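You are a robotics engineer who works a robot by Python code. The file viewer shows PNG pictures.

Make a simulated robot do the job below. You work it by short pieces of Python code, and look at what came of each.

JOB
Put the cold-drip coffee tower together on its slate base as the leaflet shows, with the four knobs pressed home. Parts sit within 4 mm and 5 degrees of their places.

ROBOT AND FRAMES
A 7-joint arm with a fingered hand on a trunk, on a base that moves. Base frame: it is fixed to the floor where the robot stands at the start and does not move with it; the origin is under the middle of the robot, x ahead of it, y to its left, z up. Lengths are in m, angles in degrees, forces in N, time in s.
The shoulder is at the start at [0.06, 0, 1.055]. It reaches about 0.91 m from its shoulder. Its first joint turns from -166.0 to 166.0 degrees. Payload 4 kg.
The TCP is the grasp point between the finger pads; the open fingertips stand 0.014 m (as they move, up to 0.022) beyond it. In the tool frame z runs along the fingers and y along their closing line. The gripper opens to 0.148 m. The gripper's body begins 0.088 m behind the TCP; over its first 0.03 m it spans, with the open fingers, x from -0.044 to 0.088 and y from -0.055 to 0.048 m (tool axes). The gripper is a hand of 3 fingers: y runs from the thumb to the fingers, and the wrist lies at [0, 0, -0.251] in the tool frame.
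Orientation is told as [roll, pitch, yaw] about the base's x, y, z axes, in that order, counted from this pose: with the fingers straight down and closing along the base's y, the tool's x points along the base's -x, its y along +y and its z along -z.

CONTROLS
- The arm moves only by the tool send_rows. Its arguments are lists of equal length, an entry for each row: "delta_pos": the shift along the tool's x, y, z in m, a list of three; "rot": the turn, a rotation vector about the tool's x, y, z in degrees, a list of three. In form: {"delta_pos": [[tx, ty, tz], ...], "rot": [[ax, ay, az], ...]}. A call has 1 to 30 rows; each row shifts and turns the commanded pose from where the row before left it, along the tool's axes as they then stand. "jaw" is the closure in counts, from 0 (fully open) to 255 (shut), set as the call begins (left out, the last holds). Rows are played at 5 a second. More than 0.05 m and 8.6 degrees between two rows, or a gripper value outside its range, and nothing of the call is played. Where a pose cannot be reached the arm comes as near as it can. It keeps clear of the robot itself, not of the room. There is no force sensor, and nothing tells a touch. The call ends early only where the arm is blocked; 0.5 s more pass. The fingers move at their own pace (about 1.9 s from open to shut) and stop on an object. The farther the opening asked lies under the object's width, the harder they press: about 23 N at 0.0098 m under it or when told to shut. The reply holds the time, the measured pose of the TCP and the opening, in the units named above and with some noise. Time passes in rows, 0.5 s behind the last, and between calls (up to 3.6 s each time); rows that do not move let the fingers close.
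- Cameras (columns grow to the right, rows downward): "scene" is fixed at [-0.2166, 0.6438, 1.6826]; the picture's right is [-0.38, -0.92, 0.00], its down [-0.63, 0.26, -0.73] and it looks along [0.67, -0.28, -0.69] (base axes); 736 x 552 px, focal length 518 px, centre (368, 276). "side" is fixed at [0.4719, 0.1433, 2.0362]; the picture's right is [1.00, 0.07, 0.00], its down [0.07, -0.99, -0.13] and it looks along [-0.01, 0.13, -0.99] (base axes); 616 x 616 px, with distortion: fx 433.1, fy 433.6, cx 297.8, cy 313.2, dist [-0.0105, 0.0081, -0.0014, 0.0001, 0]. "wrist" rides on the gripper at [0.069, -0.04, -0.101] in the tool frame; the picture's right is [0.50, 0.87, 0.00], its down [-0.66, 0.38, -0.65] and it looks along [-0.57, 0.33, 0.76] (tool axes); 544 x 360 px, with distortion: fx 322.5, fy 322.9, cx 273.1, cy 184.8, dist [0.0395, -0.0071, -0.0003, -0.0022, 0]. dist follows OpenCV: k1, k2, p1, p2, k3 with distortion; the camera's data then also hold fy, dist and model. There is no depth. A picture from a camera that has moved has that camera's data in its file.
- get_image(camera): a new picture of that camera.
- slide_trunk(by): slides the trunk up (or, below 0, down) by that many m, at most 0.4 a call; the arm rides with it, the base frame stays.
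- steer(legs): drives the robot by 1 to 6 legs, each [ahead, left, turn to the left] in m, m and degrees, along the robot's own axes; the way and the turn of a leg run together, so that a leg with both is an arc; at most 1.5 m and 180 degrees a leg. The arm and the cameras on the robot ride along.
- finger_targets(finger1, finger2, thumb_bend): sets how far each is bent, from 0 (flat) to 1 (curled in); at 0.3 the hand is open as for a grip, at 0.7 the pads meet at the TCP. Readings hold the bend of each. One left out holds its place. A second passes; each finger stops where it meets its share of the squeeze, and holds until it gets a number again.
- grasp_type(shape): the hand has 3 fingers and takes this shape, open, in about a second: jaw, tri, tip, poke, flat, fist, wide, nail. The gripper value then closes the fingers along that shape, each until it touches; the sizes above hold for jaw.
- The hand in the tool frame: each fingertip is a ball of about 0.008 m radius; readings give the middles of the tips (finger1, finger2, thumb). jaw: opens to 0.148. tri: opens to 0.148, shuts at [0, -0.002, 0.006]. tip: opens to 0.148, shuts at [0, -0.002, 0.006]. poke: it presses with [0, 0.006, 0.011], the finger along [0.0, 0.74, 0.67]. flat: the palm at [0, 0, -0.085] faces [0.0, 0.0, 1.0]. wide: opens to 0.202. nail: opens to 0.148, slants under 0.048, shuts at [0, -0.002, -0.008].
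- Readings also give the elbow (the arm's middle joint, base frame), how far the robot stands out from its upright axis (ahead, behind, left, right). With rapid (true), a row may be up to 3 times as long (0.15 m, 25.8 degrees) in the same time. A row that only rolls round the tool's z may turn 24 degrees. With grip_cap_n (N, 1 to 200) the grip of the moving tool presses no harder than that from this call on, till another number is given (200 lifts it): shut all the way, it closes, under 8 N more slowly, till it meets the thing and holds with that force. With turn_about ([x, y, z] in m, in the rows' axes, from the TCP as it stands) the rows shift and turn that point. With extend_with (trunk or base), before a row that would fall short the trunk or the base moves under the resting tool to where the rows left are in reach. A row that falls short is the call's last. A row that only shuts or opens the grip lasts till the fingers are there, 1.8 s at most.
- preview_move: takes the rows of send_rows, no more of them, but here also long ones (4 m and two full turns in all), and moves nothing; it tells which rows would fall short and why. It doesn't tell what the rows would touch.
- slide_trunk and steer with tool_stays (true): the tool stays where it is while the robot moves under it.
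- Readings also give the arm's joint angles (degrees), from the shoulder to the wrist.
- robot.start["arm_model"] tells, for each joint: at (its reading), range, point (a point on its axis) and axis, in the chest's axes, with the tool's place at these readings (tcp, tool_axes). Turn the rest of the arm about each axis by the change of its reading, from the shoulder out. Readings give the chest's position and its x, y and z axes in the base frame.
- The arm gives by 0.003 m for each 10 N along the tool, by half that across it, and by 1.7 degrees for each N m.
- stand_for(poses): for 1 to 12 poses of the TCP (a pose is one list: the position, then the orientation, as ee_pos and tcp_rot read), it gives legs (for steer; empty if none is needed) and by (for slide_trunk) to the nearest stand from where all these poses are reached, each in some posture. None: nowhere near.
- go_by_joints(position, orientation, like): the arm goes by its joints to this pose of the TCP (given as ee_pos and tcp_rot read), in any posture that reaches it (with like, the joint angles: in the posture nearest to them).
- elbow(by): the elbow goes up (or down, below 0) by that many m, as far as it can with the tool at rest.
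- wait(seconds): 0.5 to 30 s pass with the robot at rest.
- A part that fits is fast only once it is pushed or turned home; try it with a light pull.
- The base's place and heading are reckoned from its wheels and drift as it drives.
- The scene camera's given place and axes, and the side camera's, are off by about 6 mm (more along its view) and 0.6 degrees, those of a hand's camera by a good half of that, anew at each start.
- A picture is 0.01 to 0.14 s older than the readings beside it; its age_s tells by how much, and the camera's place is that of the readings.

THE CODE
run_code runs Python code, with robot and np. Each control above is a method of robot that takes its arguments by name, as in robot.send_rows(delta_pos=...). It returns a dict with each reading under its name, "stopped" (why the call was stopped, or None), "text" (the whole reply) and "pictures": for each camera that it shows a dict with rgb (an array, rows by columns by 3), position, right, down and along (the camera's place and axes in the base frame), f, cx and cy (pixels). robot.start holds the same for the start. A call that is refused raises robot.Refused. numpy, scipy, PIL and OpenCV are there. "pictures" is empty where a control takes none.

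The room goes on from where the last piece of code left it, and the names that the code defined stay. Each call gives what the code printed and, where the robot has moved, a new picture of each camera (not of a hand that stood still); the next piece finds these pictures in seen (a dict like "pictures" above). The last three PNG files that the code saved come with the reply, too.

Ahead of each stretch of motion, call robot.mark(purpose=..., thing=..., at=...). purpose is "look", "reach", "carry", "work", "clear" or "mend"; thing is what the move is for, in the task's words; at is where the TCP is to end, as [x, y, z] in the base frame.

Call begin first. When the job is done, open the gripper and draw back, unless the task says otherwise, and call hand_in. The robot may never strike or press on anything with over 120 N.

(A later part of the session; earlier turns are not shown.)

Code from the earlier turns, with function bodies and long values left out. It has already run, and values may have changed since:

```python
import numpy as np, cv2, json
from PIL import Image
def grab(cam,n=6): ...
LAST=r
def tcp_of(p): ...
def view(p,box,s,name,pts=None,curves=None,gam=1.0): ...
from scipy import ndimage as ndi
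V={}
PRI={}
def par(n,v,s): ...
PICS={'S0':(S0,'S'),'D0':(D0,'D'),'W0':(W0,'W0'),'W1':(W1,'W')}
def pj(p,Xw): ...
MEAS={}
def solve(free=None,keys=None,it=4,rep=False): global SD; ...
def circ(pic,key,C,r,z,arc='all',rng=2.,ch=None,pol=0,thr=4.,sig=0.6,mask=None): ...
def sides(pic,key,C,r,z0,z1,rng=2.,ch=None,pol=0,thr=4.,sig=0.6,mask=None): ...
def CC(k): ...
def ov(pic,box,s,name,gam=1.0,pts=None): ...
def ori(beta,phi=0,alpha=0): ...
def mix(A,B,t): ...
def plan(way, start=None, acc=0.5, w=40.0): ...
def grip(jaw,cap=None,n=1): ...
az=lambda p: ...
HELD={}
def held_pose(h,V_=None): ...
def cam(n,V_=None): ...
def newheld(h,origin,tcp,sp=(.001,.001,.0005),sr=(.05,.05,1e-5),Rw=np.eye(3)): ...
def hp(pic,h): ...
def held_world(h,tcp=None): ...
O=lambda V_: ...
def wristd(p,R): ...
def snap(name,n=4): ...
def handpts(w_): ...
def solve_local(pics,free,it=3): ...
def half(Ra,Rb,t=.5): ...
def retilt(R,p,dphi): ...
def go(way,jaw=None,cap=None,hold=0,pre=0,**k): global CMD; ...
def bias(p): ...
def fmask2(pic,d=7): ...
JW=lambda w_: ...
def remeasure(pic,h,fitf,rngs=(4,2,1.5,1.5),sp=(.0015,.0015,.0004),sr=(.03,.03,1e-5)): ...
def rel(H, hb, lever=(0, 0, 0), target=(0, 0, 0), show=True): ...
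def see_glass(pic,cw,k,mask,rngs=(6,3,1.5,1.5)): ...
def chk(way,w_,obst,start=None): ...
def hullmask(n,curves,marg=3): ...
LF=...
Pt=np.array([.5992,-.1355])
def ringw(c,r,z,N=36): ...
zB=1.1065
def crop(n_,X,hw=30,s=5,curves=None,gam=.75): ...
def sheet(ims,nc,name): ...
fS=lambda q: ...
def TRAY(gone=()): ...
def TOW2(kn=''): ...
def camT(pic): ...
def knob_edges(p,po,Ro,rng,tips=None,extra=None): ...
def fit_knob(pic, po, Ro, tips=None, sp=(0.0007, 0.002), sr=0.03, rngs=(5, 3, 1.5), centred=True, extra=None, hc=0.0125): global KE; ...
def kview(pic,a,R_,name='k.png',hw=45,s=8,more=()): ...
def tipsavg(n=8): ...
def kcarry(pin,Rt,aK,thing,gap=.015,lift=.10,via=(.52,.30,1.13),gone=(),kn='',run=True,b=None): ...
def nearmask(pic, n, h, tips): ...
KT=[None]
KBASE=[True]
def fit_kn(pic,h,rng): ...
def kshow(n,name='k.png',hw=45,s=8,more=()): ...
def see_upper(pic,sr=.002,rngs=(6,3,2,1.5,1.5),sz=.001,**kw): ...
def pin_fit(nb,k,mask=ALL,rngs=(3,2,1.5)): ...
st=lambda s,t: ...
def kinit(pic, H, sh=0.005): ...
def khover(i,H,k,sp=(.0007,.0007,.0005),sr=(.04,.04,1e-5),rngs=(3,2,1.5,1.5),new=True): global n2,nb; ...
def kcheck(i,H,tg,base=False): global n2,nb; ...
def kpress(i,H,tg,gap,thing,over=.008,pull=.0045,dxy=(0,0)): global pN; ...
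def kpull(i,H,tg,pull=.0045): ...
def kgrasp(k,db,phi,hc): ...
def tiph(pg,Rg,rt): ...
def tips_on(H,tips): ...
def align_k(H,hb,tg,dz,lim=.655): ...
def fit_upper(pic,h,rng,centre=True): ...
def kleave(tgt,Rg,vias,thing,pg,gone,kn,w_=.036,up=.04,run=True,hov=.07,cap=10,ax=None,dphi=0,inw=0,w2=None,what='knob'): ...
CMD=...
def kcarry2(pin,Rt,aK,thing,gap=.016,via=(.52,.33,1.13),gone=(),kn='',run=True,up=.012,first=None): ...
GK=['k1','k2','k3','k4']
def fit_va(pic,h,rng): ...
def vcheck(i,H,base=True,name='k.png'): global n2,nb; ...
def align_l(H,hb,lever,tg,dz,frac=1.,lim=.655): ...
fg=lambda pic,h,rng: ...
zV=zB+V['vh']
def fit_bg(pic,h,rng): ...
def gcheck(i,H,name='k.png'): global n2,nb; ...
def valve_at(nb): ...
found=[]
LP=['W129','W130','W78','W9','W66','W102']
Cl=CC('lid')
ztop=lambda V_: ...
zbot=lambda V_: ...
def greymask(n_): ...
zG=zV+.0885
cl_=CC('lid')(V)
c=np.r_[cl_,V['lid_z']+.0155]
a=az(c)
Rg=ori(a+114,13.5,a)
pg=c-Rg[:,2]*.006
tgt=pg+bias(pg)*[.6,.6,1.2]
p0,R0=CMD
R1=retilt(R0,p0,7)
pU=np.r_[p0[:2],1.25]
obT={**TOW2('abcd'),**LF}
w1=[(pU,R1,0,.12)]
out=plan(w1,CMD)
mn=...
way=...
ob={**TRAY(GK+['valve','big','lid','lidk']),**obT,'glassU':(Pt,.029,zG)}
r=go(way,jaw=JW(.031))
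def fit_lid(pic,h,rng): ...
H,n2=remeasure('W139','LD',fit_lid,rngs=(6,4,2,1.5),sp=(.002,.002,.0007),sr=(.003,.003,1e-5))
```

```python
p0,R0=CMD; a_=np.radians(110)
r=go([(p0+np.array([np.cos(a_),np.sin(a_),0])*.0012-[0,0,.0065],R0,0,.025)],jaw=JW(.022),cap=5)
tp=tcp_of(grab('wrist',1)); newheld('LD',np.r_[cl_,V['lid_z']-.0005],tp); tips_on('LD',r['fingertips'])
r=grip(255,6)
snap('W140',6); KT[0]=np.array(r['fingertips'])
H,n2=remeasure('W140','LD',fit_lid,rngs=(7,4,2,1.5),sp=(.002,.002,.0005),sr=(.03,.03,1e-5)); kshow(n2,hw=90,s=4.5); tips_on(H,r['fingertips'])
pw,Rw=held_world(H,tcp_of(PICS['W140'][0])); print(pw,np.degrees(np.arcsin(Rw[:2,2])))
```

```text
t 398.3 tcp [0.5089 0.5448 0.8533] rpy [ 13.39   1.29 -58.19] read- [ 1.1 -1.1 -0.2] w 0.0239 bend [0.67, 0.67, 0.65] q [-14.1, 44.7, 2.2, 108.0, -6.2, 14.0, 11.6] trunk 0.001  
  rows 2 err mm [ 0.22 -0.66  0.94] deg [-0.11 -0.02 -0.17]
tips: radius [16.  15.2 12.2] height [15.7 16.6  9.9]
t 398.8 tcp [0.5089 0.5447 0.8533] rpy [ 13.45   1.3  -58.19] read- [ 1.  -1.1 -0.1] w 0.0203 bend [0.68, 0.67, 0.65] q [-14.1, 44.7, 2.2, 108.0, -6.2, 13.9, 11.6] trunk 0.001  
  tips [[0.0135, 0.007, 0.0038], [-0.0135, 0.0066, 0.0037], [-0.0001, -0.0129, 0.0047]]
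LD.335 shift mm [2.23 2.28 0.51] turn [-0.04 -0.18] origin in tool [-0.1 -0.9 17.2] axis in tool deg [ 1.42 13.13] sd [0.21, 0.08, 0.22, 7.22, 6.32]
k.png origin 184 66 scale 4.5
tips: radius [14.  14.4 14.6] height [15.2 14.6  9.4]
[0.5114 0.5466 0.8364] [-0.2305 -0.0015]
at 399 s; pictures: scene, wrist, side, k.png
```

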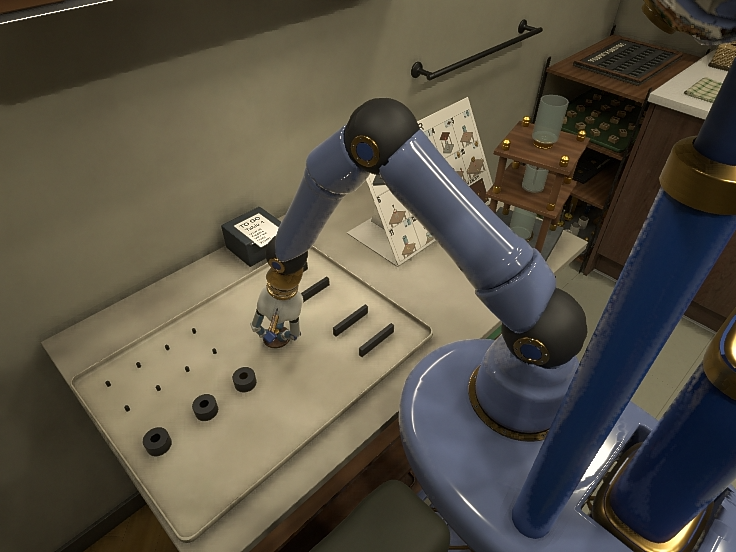

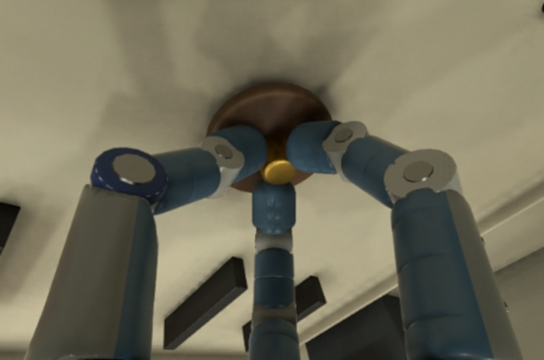

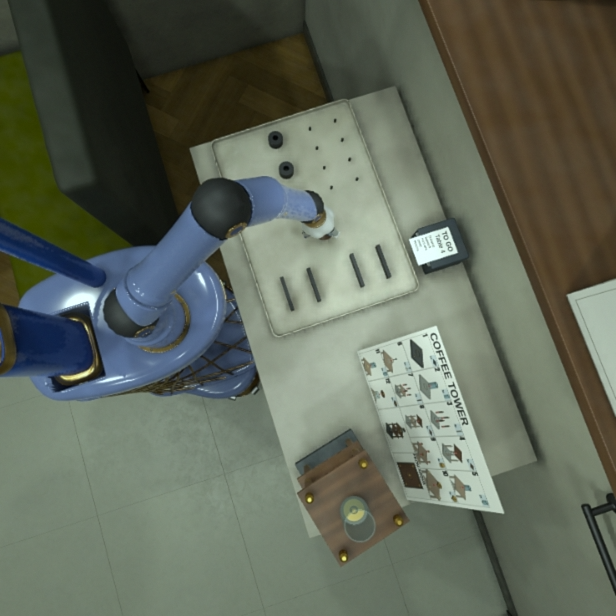

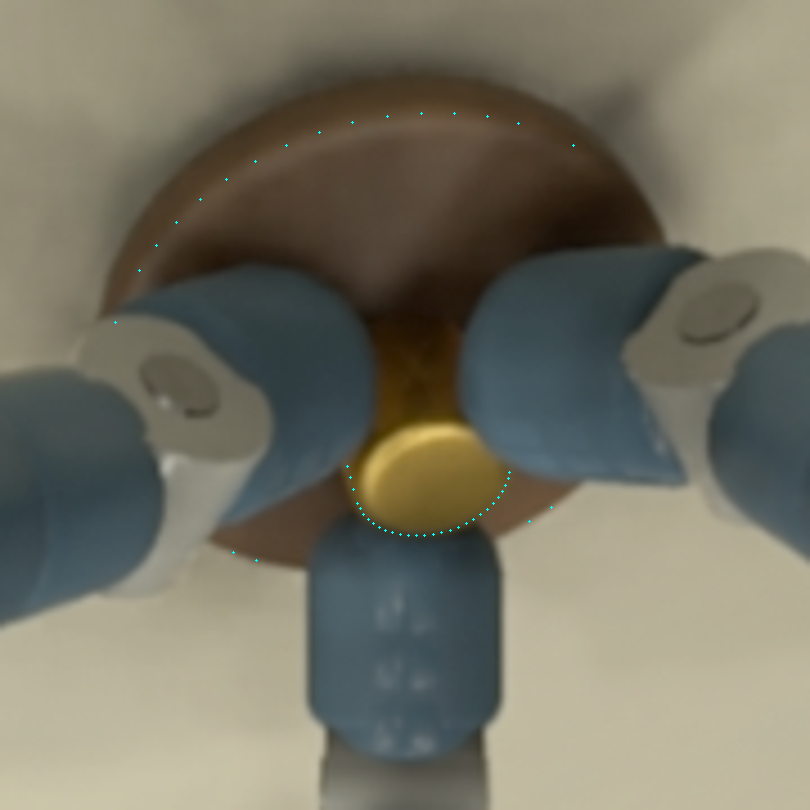

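```python
r=grip(JW(.025),6); tips_on(H,r['fingertips'])
r=grip(255,6)
snap('W141',6); KT[0]=np.array(r['fingertips'])
H,n2=remeasure('W141',H,fit_lid,rngs=(7,4,2,1.5),sp=(.002,.002,.0005),sr=(.03,.03,1e-5)); kshow(n2,hw=90,s=4.5); tips_on(H,r['fingertips'])
pw,Rw=held_world(H,tcp_of(PICS['W141'][0])); print(pw,np.degrees(np.arcsin(Rw[:2,2])))
```

```text
t 399.9 tcp [0.5089 0.5447 0.8531] rpy [ 13.44   1.3  -58.18] read- [ 1.1 -1.1 -0.1] w 0.0251 bend [0.66, 0.66, 0.64] q [-14.1, 44.7, 2.2, 108.0, -6.2, 13.9, 11.6] trunk 0.001  
  tips [[0.0152, 0.0065, 0.0042], [-0.0154, 0.0081, 0.0038], [0.0001, -0.0156, 0.0036]]
tips: radius [15.6 16.6 17.4] height [14.8 14.8  9.9]
t 400.6 tcp [0.5091 0.544  0.8545] rpy [ 13.43   1.43 -58.19] read- [-0.   0.2  0.2] w 0.0091 bend [0.66, 0.66, 0.68] q [-14.1, 44.4, 2.2, 108.1, -6.2, 14.1, 11.6] trunk 0.001  
  tips [[0.0133, 0.0074, 0.0069], [-0.0144, 0.0077, 0.006], [-0.0001, -0.0114, 0.0062]]
LD.336 shift mm [ 0.44  0.7  -0.92] turn [-0.19  0.36] origin in tool [ 0.2 -0.5 18.3] axis in tool deg [ 1.39 13.53] sd [0.21, 0.08, 0.22, 7.25, 5.43]
k.png origin 186 65 scale 4.5
tips: radius [13.7 15.8 13.5] height [13.2 13.5  9.1]
[0.512  0.5465 0.8366] [0.2203 0.0867]
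at 401 s; pictures: scene, wrist, side, k.png
```

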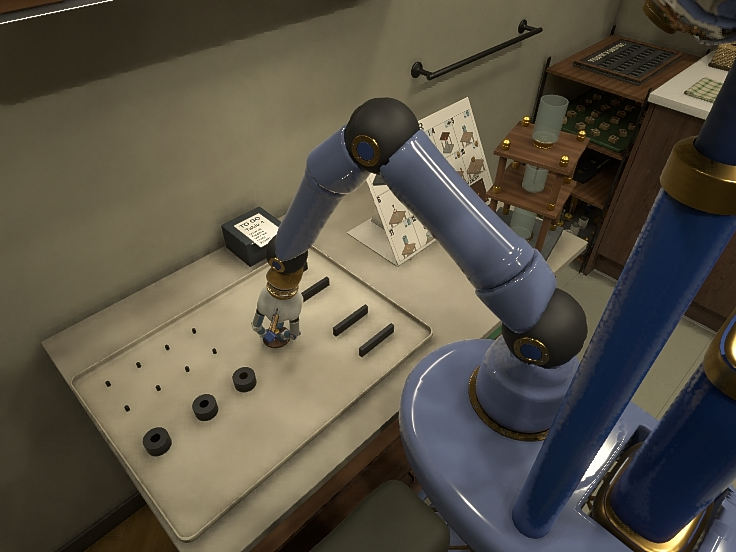

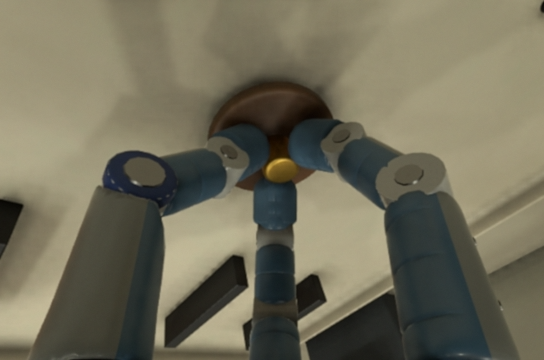

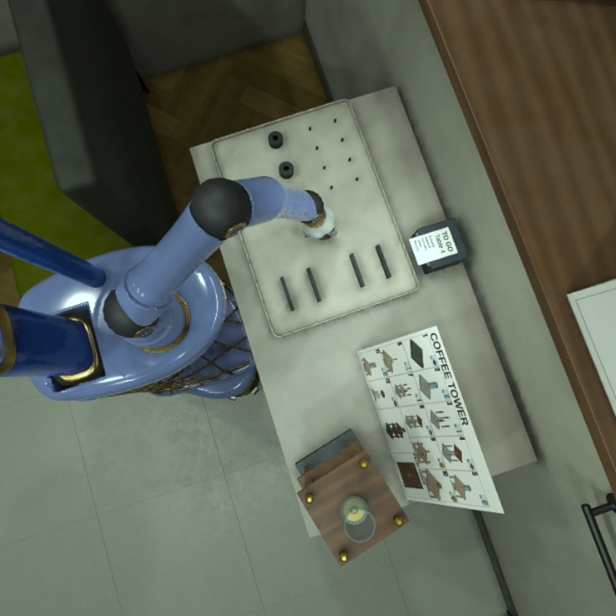

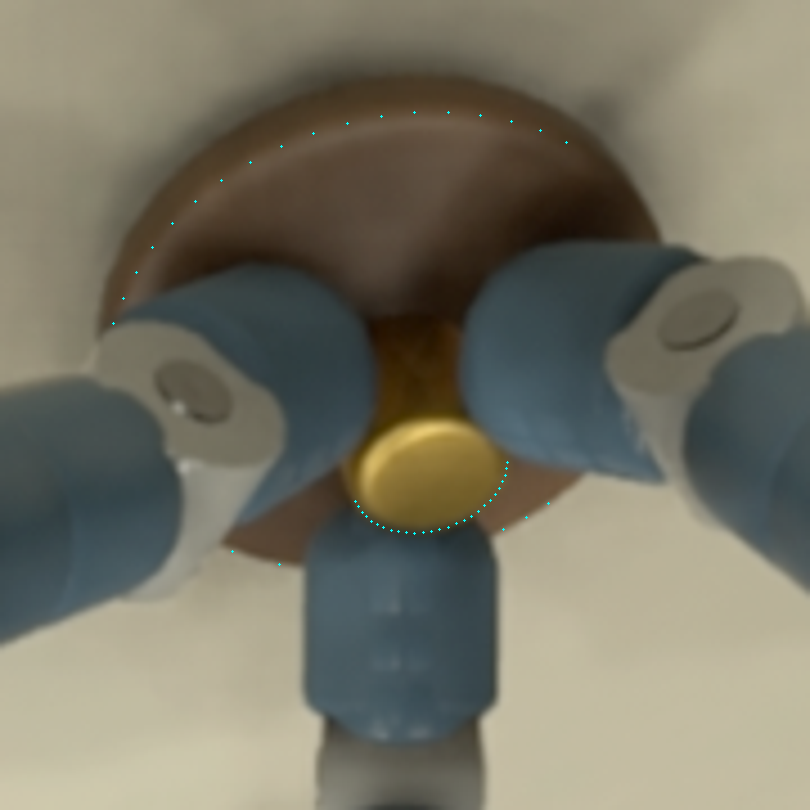

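```python
p0,R0=CMD; robot.mark(purpose='carry',thing='lid',at=[*Pt.round(4).tolist(),1.235])
r=go([(p0+[0,0,.05],R0,0,.12)])
snap('W142',6); KT[0]=np.array(r['fingertips']); KBASE[0]=True
H,n2=remeasure('W142',H,fit_lid,rngs=(6,4,2,1.5),sp=(.001,.001,.0006),sr=(.06,.06,1e-5)); kshow(n2,hw=90,s=4.5); tips_on(H,r['fingertips'])
pw,Rw=held_world(H,tcp_of(PICS['W142'][0])); print(pw,np.degrees(np.arcsin(Rw[:2,2])))
```

```text
t 401.9 tcp [0.5079 0.5434 0.9022] rpy [ 13.37   1.31 -58.1 ] read- [0.8 1.  0.1] w 0.0124 bend [0.67, 0.66, 0.67] q [-13.3, 37.9, 3.2, 109.0, -5.7, 19.8, 11.1] trunk 0.001  
  rows 4 err mm [-0.78 -2.11 -0.1 ] deg [-0.1  -0.   -0.09]
LD.337 shift mm [-0.07 -0.5   0.38] turn [ 3.24 -1.85] origin in tool [ 0.2 -0.1 18.1] axis in tool deg [-0.39 10.32] sd [0.15, 0.07, 0.19, 16.67, 13.99]
k.png origin 186 66 scale 4.5
tips: radius [12.4 13.8 14.7] height [12.8 13.6 10.9]
[0.5111 0.5461 0.8847] [-1.6447 -3.0233]
at 402 s; pictures: scene, wrist, side, k.png
```

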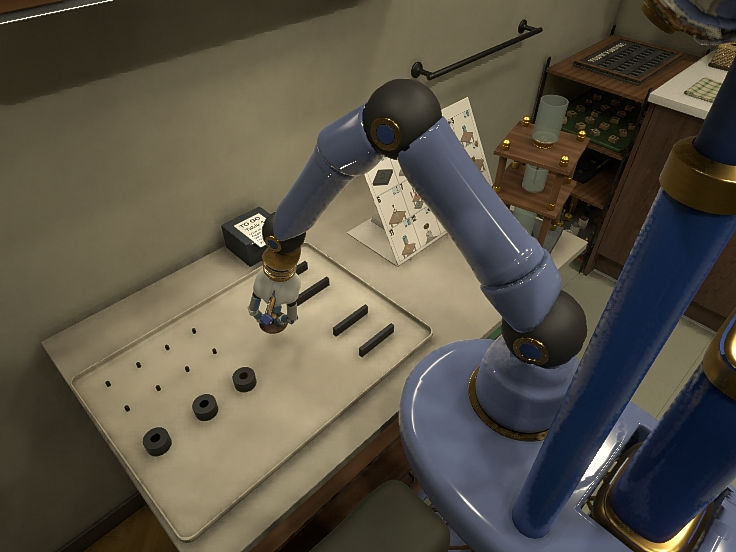

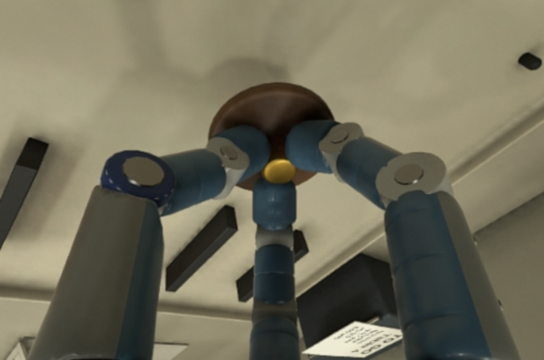

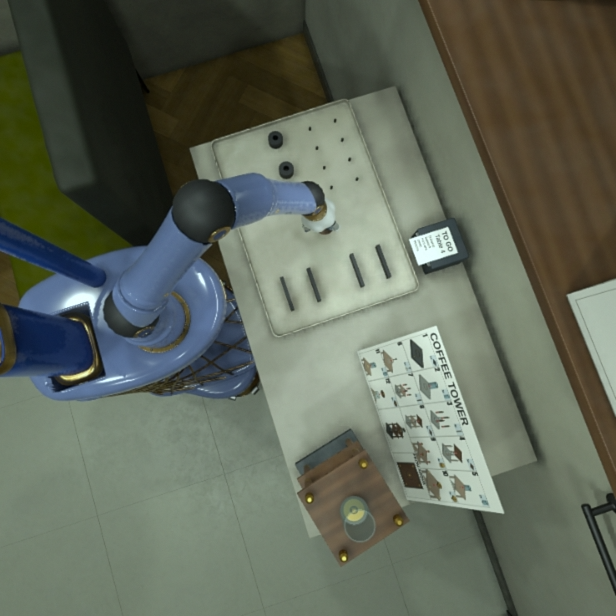

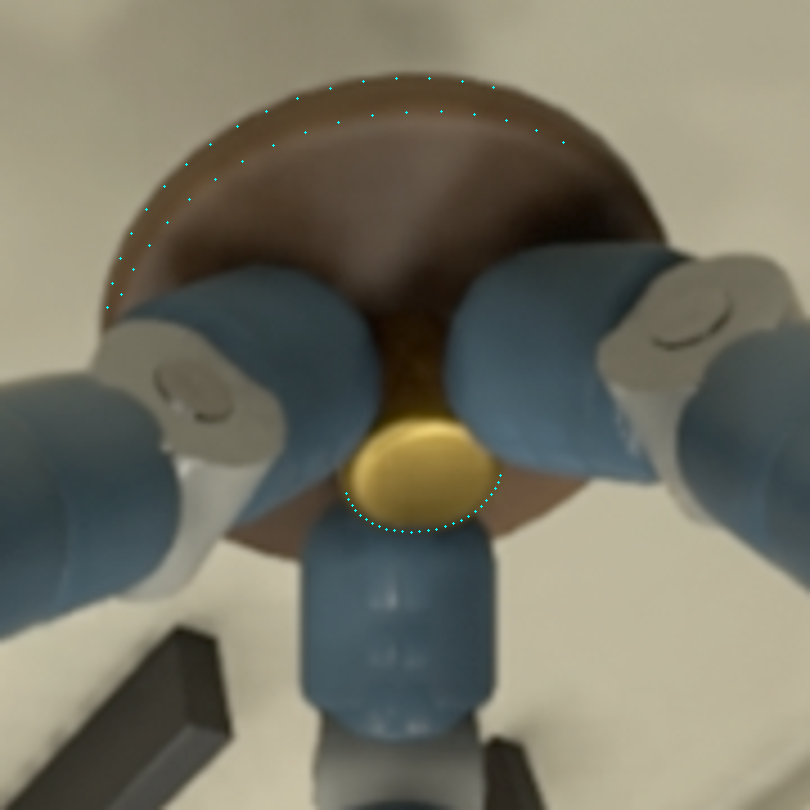

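```python
pT=np.r_[Pt+[.0003,0],zG]; Rt=ori(az(pT)+114,12.6,az(pT)); po,Ro=held_pose(H); ph_=pT+[0,0,.006+.017]-Rt@po; ph_=ph_+bias(ph_)*[.5,.5,.6]
p0,R0=CMD; d=np.array([np.cos(np.radians(125)),np.sin(np.radians(125)),0])
way=[(p0+[0,0,.06],R0,.055,.2),([.50,.24,1.25],half(R0,Rt,.5),.2,.24),(ph_+d*.08+[0,0,.024],half(R0,Rt,.96),.06,.22),(ph_+[0,0,.006],Rt,.006,.12),(ph_,Rt,0,.07)]
cl=chk(way,.016,{**TOW2('abcd'),**LF,'glassU':(Pt,.029,zG)}); out=plan(way,CMD); print(np.array([p+R@po for p,R in out])[-11:].round(3).tolist()); assert min(cl.values())>8 and max(wristd(*o) for o in out)<.6572
r=go(way)
snap('W143',10); KT[0]=np.array(r['fingertips']); KBASE[0]=True
H,n2=remeasure('W143',H,fit_lid,rngs=(6,4,2,1.5),sp=(.001,.001,.0006),sr=(.06,.06,1e-5)); tips_on(H,r['fingertips'])
hb,nb=see_upper('W143',centre=False); rel(H,hb,(0,0,-.009),(0,0,zG-zB))
po,Ro=held_pose(hb); pk,Rk=held_pose(H); f=lambda X:(X@Ro.T+po-pk)@Rk
a_=view(cam(n2),(190,10,350,200),5,'k.png',None,[f_(V) for (pc_,f_,n_,q,sg) in MEAS.values() if pc_==n2]+[f(ringw((0,0),V['big_r'],zG-zB,36)),f(ringw((0,0),V['big_r'],V['vh']+.0015,36))],.7); ov(nb,(0,0,544,360),2,'o.png',.75)
```

```text
max reach 0.6523 rows 22 [('glassU', 23.9), ('pinc', 126.2), ('board', 128.9), ('pinb', 129.1), ('pind', 129.5)]
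[[0.516, 0.185, 1.224], [0.521, 0.141, 1.237], [0.527, 0.098, 1.244], [0.534, 0.054, 1.248], [0.541, 0.011, 1.252], [0.549, -0.031, 1.255], [0.559, -0.067, 1.255], [0.572, -0.094, 1.252], [0.585, -0.114, 1.247], [0.597, -0.132, 1.242], [0.6, -0.136, 1.235]]
t 406.9 tcp [ 0.5958 -0.135   1.2517] rpy [  12.5     1.35 -133.27] read- [ 2.  -1.1  0.2] w 0.0118 bend [0.67, 0.67, 0.67] q [50.5, 43.6, -28.6, 33.2, 21.7, 93.4, -0.6] trunk 0.001  
  rows 22 err mm [-1.38 -1.06 -1.05] deg [ 0.05 -0.01  0.12]
LD.338 shift mm [-0.52  0.8   1.22] turn [-0.49 -1.14] origin in tool [ 0.9  0.3 16.9] axis in tool deg [0.63 9.62] sd [0.12, 0.07, 0.16, 7.01, 5.94]
tips: radius [11.4 14.7 13. ] height [12.4 12.1 10. ]
TB.339 world [ 0.5998 -0.1343  1.106 ] rot [-0.02  0.01  0.71] sd [0.14, 0.25, 0.31, 1.95, 1.94, 2.17]
>> held - target mm [ 0.08 -2.72 15.31] lean deg [-2.55  1.48]
k.png origin 190 10 scale 5
o.png origin 0 0 scale 2
at 407 s; pictures: scene, wrist, side, k.png, o.png
```

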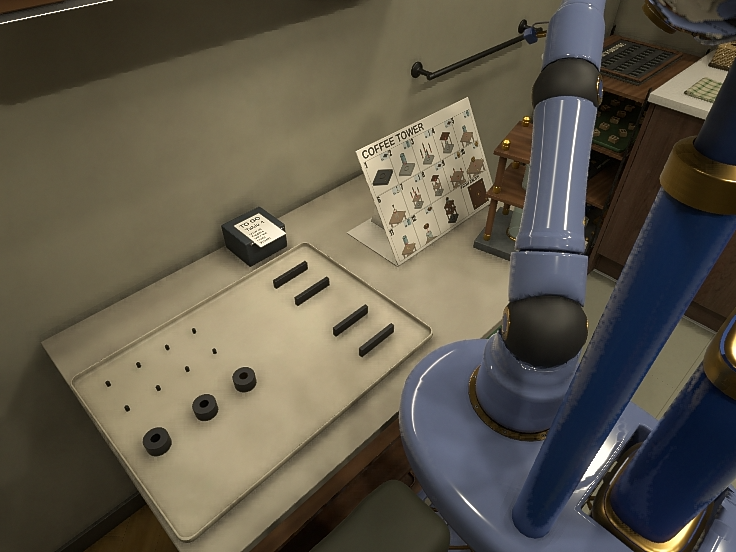

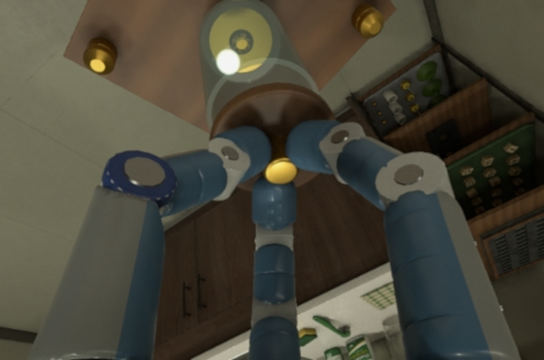

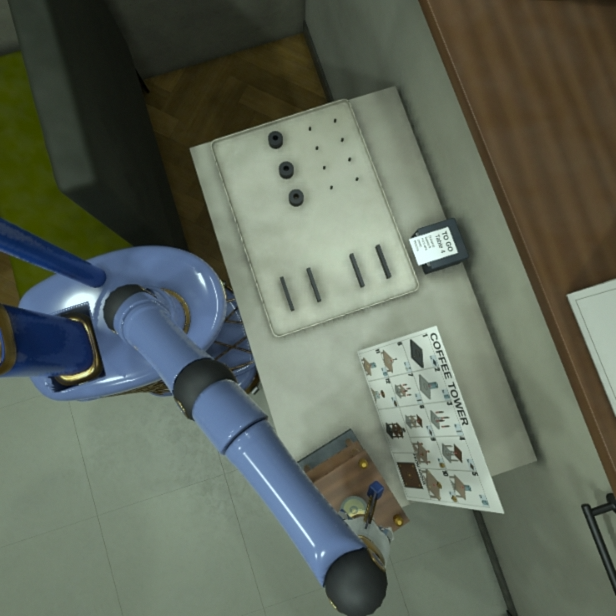

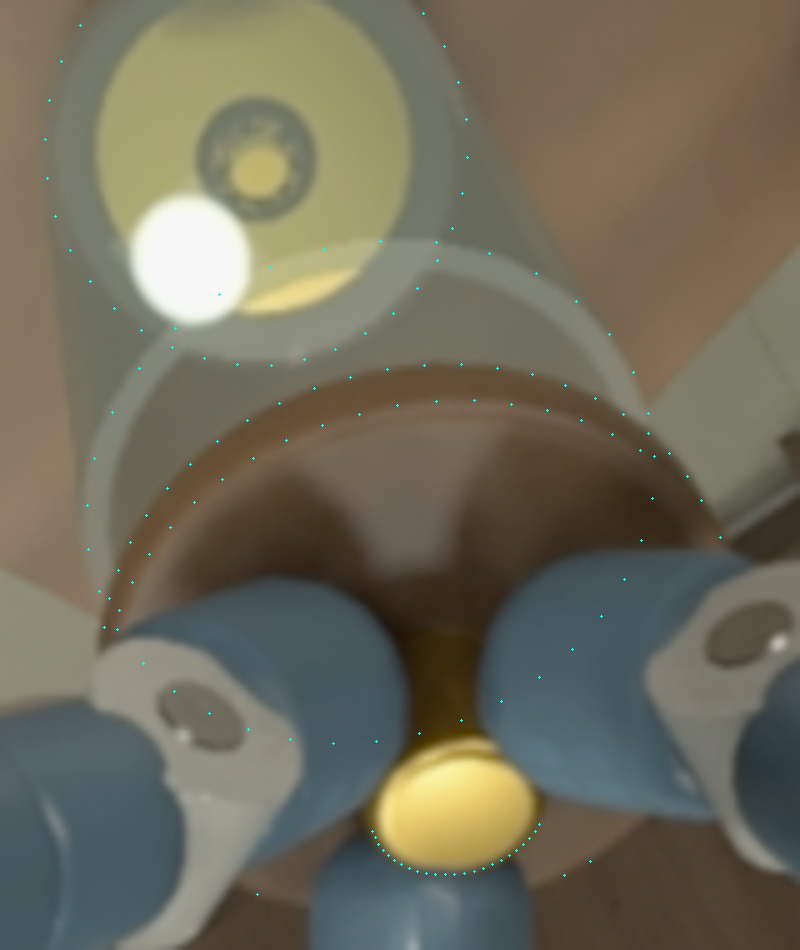

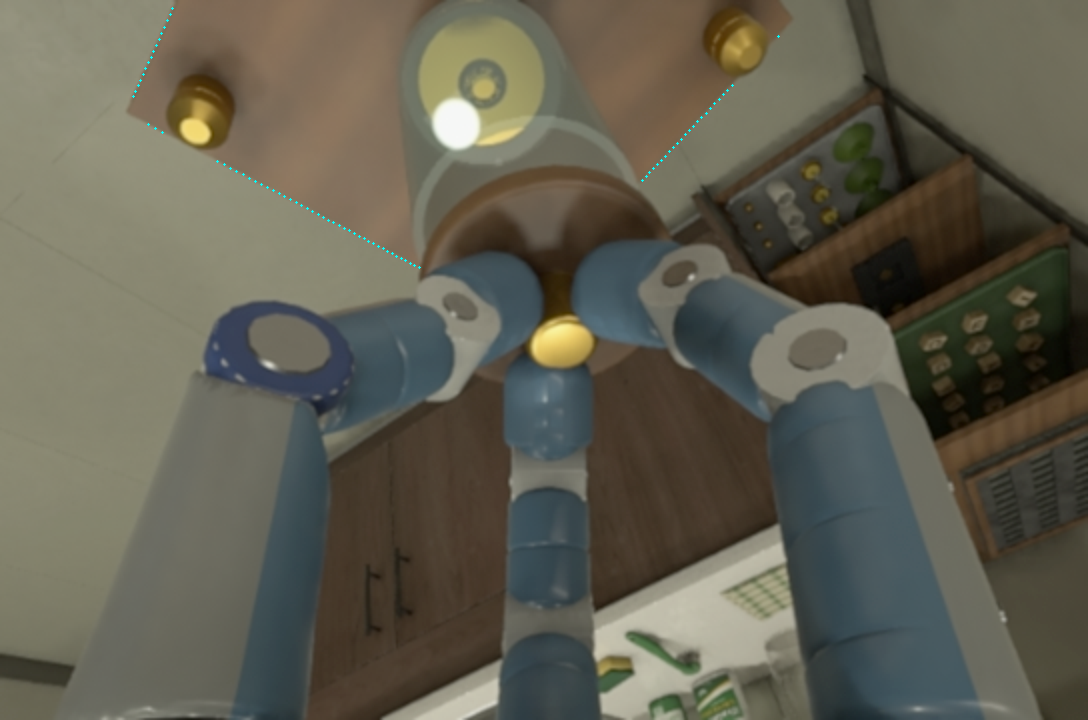

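```python
def fit_lid2(pic,h,rng):
    n=fit_lid(pic,h,rng); m0=nearmask(pic,n,h,KT[0]); fm=fmask2(pic,5); hm=hullmask(n,[ringw((0,0),V['lk_r'],0),ringw((0,0),V['lk_r'],V['lk_h'])],3)
    circ(n,'df',O,'lid_r',0,'far',rng,ch=[.5,.3,.2],pol=-1,thr=1.5,mask=lambda uv:m0(uv)&fm(uv)&hm(uv)&(uv[:,1]>168),sig=.5)
    circ(n,'db',O,lambda V_:V_['lid_r']+.0003,-V['ld_t'],'near',min(rng,3),ch=[-1,.6,.4],pol=1,thr=1.5,mask=lambda uv:m0(uv)&fm(uv),sig=.5)
    return n
po,Ro=held_pose(H); cT=camT('W143')['position']; po=cT+(po-cT)*(.0183-cT[2])/(po[2]-cT[2]); HELD['LD']['p']=po; HELD['LD']['R']=Ro; PRI['lid_r']=(.0295,.0004)
H,n2=remeasure('W143','LD',fit_lid2,rngs=(4,3,2,1.5),sp=(.001,.001,.0002),sr=(.05,.05,1e-5)); solve_local([n2],['h'+H+'_','lid_r']); print(V['lid_r'],held_pose(H)[0]); tips_on(H,r['fingertips'])
hg,ng=see_glass('W143',np.r_[Pt,zV+.0017],'big',hullmask(n2,[ringw((0,0),.03,0),ringw((0,0),.03,-.006)],2))
hh=V['big_z1']-V['big_z0']; print(hh); rel(H,hb,(0,0,-.009),(0,0,zG-zB)); rel(H,hg,(0,0,-.009),(0,0,hh))
a_=view(cam(n2),(190,10,350,200),5,'k.png',None,[f_(V) for (pc_,f_,n_,q,sg) in MEAS.values() if pc_==n2]+[pj(cam(ng),f_(V)) for (pc_,f_,n_,q,sg) in MEAS.values() if pc_==ng],.7)
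```

```text
LD.340 shift mm [-0.38  0.08  0.49] turn [ 0.04 -0.12] origin in tool [ 0.4  0.6 17.8] axis in tool deg [0.66 9.5 ] sd [0.09, 0.06, 0.12, 5.95, 5.64]
0.029560285258810465 [0.0001 0.0009 0.0182]
tips: radius [11.9 13.6 13.7] height [13.5 13.4 11.2]
Gbig.341 world [ 0.5995 -0.1343  1.1244] sd [0.1, 0.17, 0.45]
0.08667879243728926
>> held - target mm [ 0.15 -3.85 14.15] lean deg [-2.76  1.22]
>> held - target mm [ 0.5  -4.06 14.11] lean deg [-2.76  1.22]
k.png origin 190 10 scale 5
at 407 s; pictures: k.png
```

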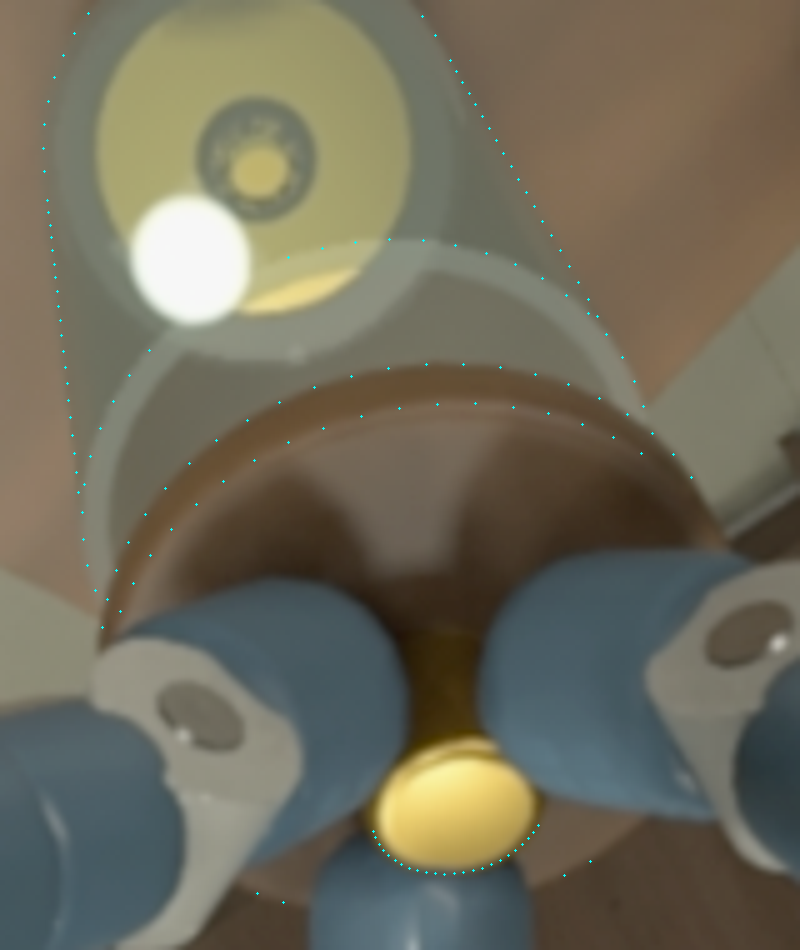

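```python
tgG=np.array([0,0,hh]); pc0=cam(ng)['position']; tgG[:2]-=pc0[:2]/np.linalg.norm(pc0[:2])*.0003
p1,R1=align_l(H,hg,(0,0,-.009),tgG,.0065,lim=.6555); p2,R2=align_l(H,hg,(0,0,-.009),tgG,-.0008,lim=.655)
r=go([(p1,R1,.002,.04),(p2,R2,0,.012)])
def lcheck(i,H):
    global n2,nb,ng,hg
    snap('W%d'%i,10); KT[0]=np.array(LAST['fingertips'])
    H,n2=remeasure('W%d'%i,H,fit_lid2,rngs=(4,3,2,1.5),sp=(.001,.001,.0003),sr=(.03,.03,1e-5)); hb,nb=see_upper('W%d'%i,centre=False)
    hg,ng=see_glass('W%d'%i,np.r_[Pt,zV+.0017],'big',hullmask(n2,[ringw((0,0),.03,0),ringw((0,0),.03,-.006)],2)); rel(H,hb,(0,0,-V['ld_t']),(0,0,zG-zB)); rel(H,hg,(0,0,-V['ld_t']),(0,0,hh))
    a_=view(cam(n2),(190,20,350,200),4,None,None,[f_(V) for (pc_,f_,n_,q,sg) in MEAS.values() if pc_==n2]+[pj(cam(ng),f_(V)) for (pc_,f_,n_,q,sg) in MEAS.values() if pc_==ng],.7); b_=view(cam(nb),(0,0,544,360),2,None,None,[f_(V) for (pc_,f_,n_,q,sg) in MEAS.values() if pc_==nb],.75)
    Image.fromarray(np.hstack([a_,b_])).save('k.png'); return H,hb
H,hb=lcheck(144,H)
```

```text
left lean 1.0 tilt 10.7
left lean 0.2 tilt 9.9
t 408.5 tcp [ 0.5967 -0.1306  1.2365] rpy [  10.25    0.48 -133.35] read- [ 2.6 -0.9  1.7] w 0.0118 bend [0.67, 0.67, 0.67] q [50.3, 45.6, -28.6, 31.8, 21.2, 95.1, 0.0] trunk 0.001  
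  rows 5 err mm [-1.2   0.08 -1.52] deg [-0.13 -0.38  0.07]
LD.342 shift mm [0.05 0.22 0.12] turn [-0.22 -0.72] origin in tool [ 0.1  1.1 18.1] axis in tool deg [0.86 9.15] sd [0.11, 0.07, 0.15, 7.92, 7.19]
TB.343 world [ 0.6001 -0.1335  1.1055] rot [-0.01 -0.    0.68] sd [0.08, 0.12, 0.14, 1.91, 1.92, 1.27]
Gbig.344 world [ 0.5996 -0.1333  1.125 ] sd [0.1, 0.23, 0.77]
>> held - target mm [-0.01 -0.04  2.55] lean deg [-0.13  0.87]
>> held - target mm [ 0.64 -0.37  1.37] lean deg [-0.13  0.87]
at 408 s; pictures: scene, wrist, side, k.png
```

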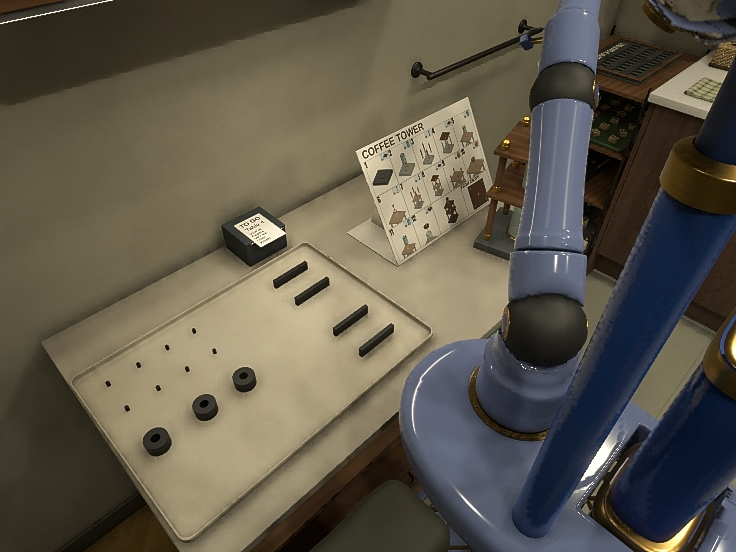

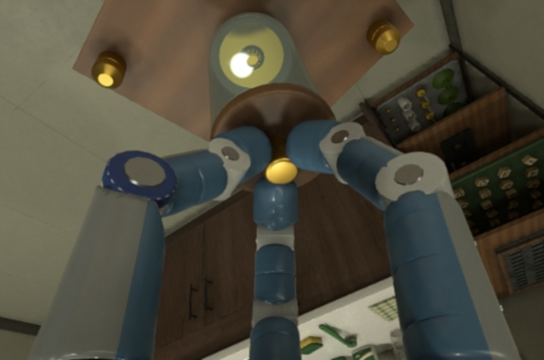

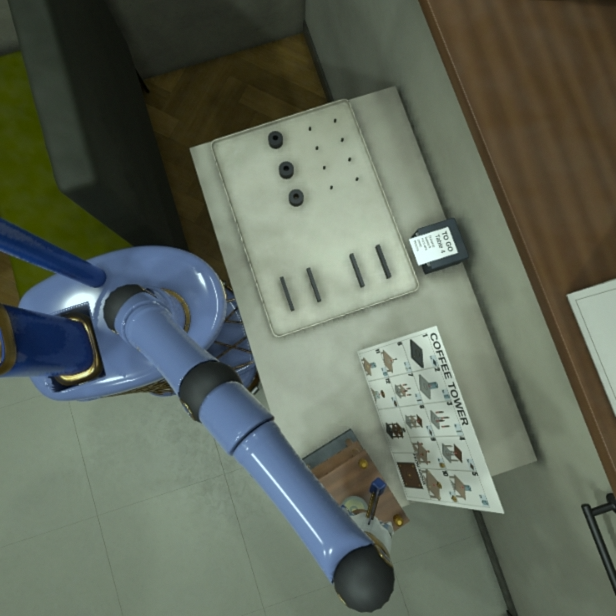

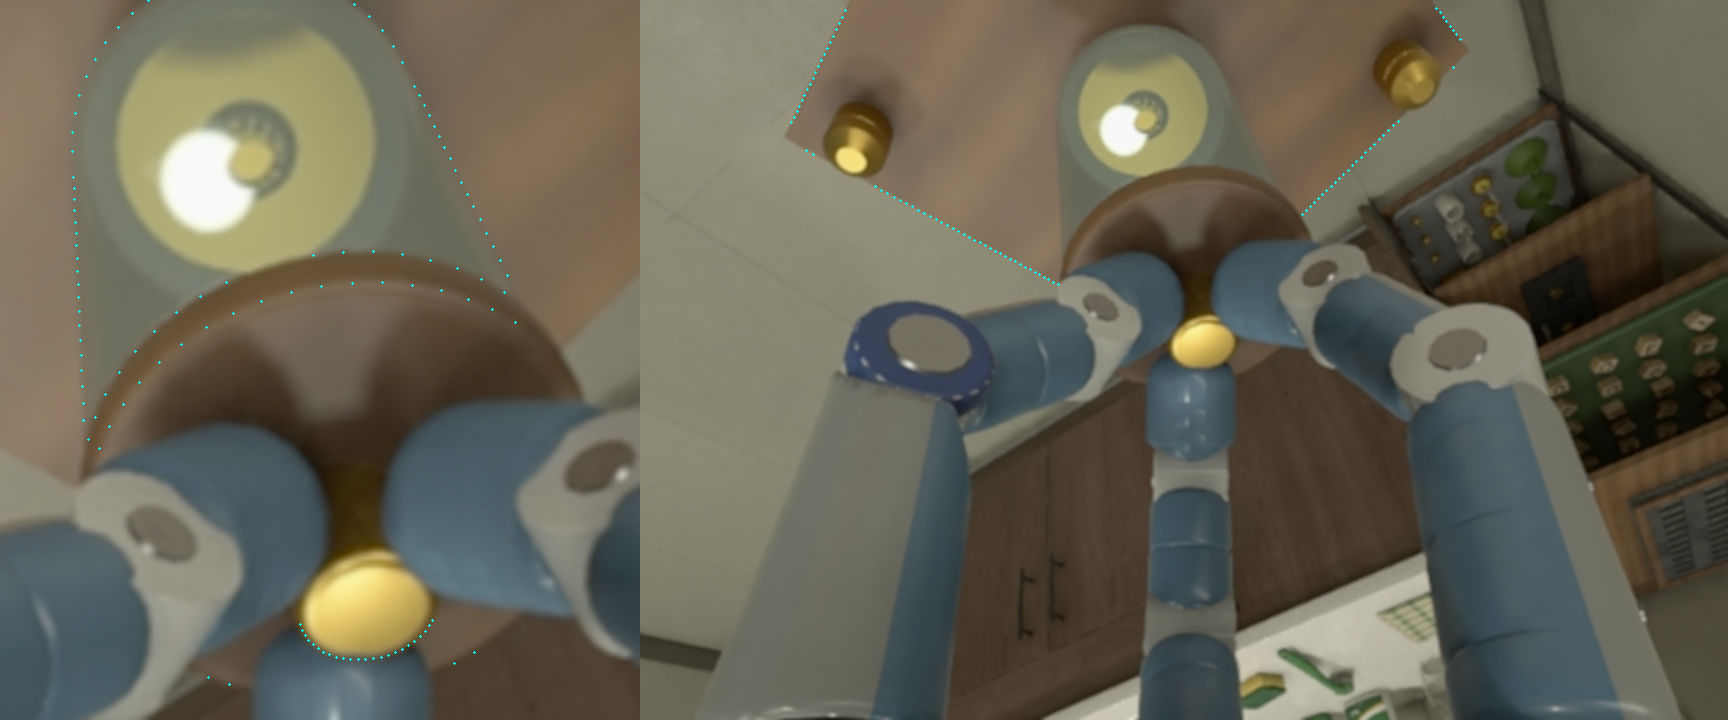

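```python
p0,R0=CMD
r=go([(p0+[0,-.0006,-.004],R0,0,.012)])
H,hb=lcheck(145,H); tips_on(H,r['fingertips'])
```

```text
t 409.1 tcp [ 0.5976 -0.1312  1.2318] rpy [  10.16    0.41 -133.28] read- [ 0.7 -0.7  2.2] w 0.0118 bend [0.67, 0.67, 0.67] q [49.9, 45.3, -28.6, 33.3, 21.0, 94.1, -0.2] trunk 0.001  
  rows 2 err mm [-0.27  0.09 -2.23] deg [-0.12 -0.27  0.14]
LD.345 shift mm [-0.05 -0.    0.06] turn [ 0.29 -0.01] origin in tool [ 0.2  1.1 18. ] axis in tool deg [0.62 8.99] sd [0.11, 0.07, 0.15, 8.45, 7.1]
TB.346 world [ 0.6006 -0.1342  1.1044] rot [-0.01  0.02  0.75] sd [0.08, 0.11, 0.13, 1.9, 1.91, 1.27]
Gbig.347 world [ 0.6002 -0.1341  1.1239] sd [0.1, 0.23, 0.75]
>> held - target mm [ 0.42  0.2  -1.08] lean deg [-0.41  0.81]
>> held - target mm [ 1.01 -0.02 -2.23] lean deg [-0.41  0.81]
tips: radius [11.7 13.7 13.9] height [13.4 13.1 11.2]
at 409 s; pictures: scene, wrist, side, k.png
```

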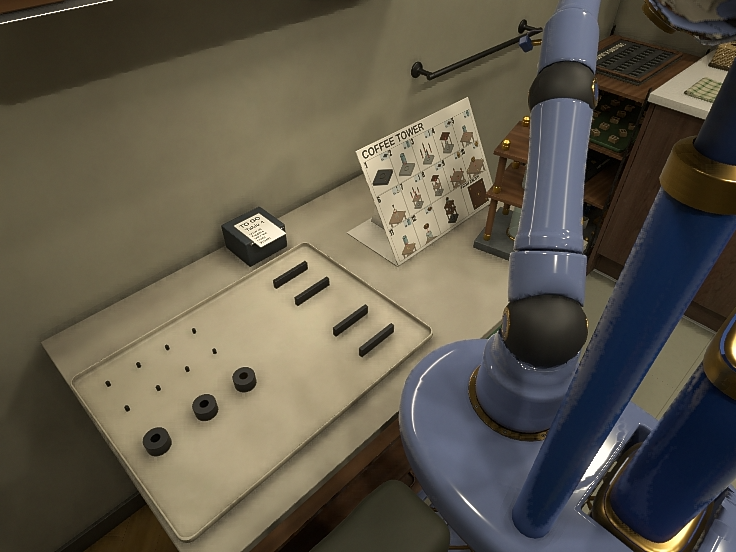

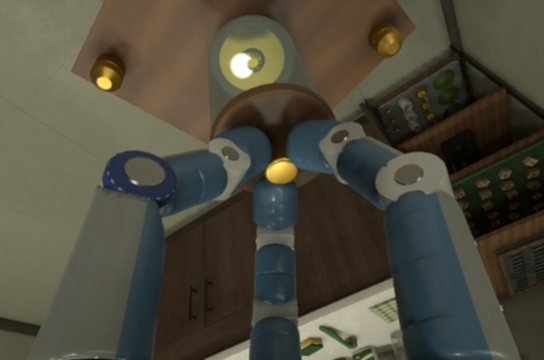

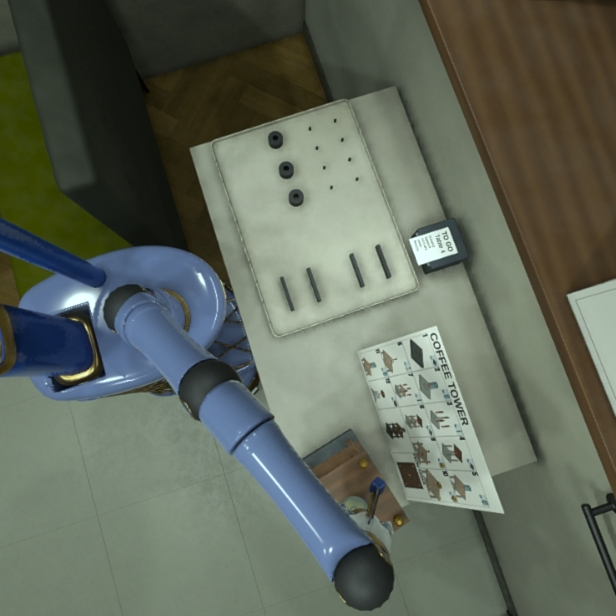

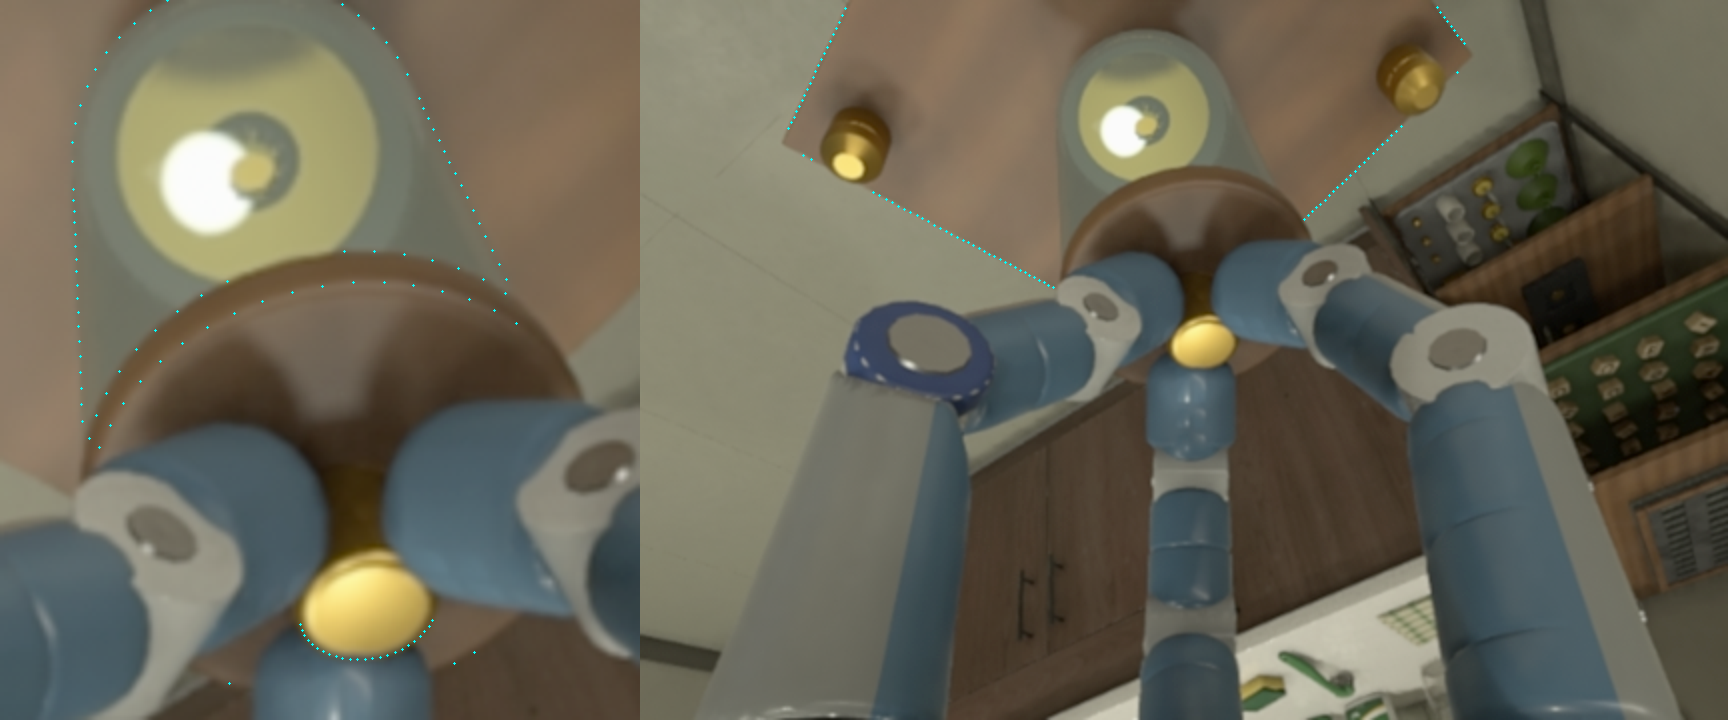

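```python
p0,R0=CMD
r=go([(p0+[-.0004,0,-.0022],R0,0,.012)])
H,hb=lcheck(146,H); tips_on(H,r['fingertips'])
```

```text
t 409.7 tcp [ 0.5969 -0.1315  1.2326] rpy [  10.19    0.42 -133.4 ] read- [ 3.1 -1.7  0.5] w 0.0118 bend [0.67, 0.67, 0.67] q [49.9, 45.1, -28.6, 33.8, 21.0, 93.7, -0.4] trunk 0.001  
  rows 1 err mm [-0.61 -0.22  0.79] deg [-0.13 -0.29  0.03]
LD.348 shift mm [0.12 0.03 0.15] turn [0.39 0.55] origin in tool [ 0.3  1.2 17.9] axis in tool deg [0.   9.24] sd [0.1, 0.07, 0.14, 8.27, 6.83]
TB.349 world [ 0.6    -0.1335  1.1061] rot [-0.03  0.01  0.68] sd [0.08, 0.12, 0.13, 1.9, 1.91, 1.26]
Gbig.350 world [ 0.5996 -0.1334  1.1254] sd [0.1, 0.23, 0.75]
>> held - target mm [ 0.41 -0.81 -1.74] lean deg [-0.65  0.19]
>> held - target mm [ 0.75 -1.01 -2.82] lean deg [-0.65  0.19]
tips: radius [11.7 14.7 14. ] height [13.1 13.3 11. ]
at 410 s; pictures: scene, wrist, side, k.png
```

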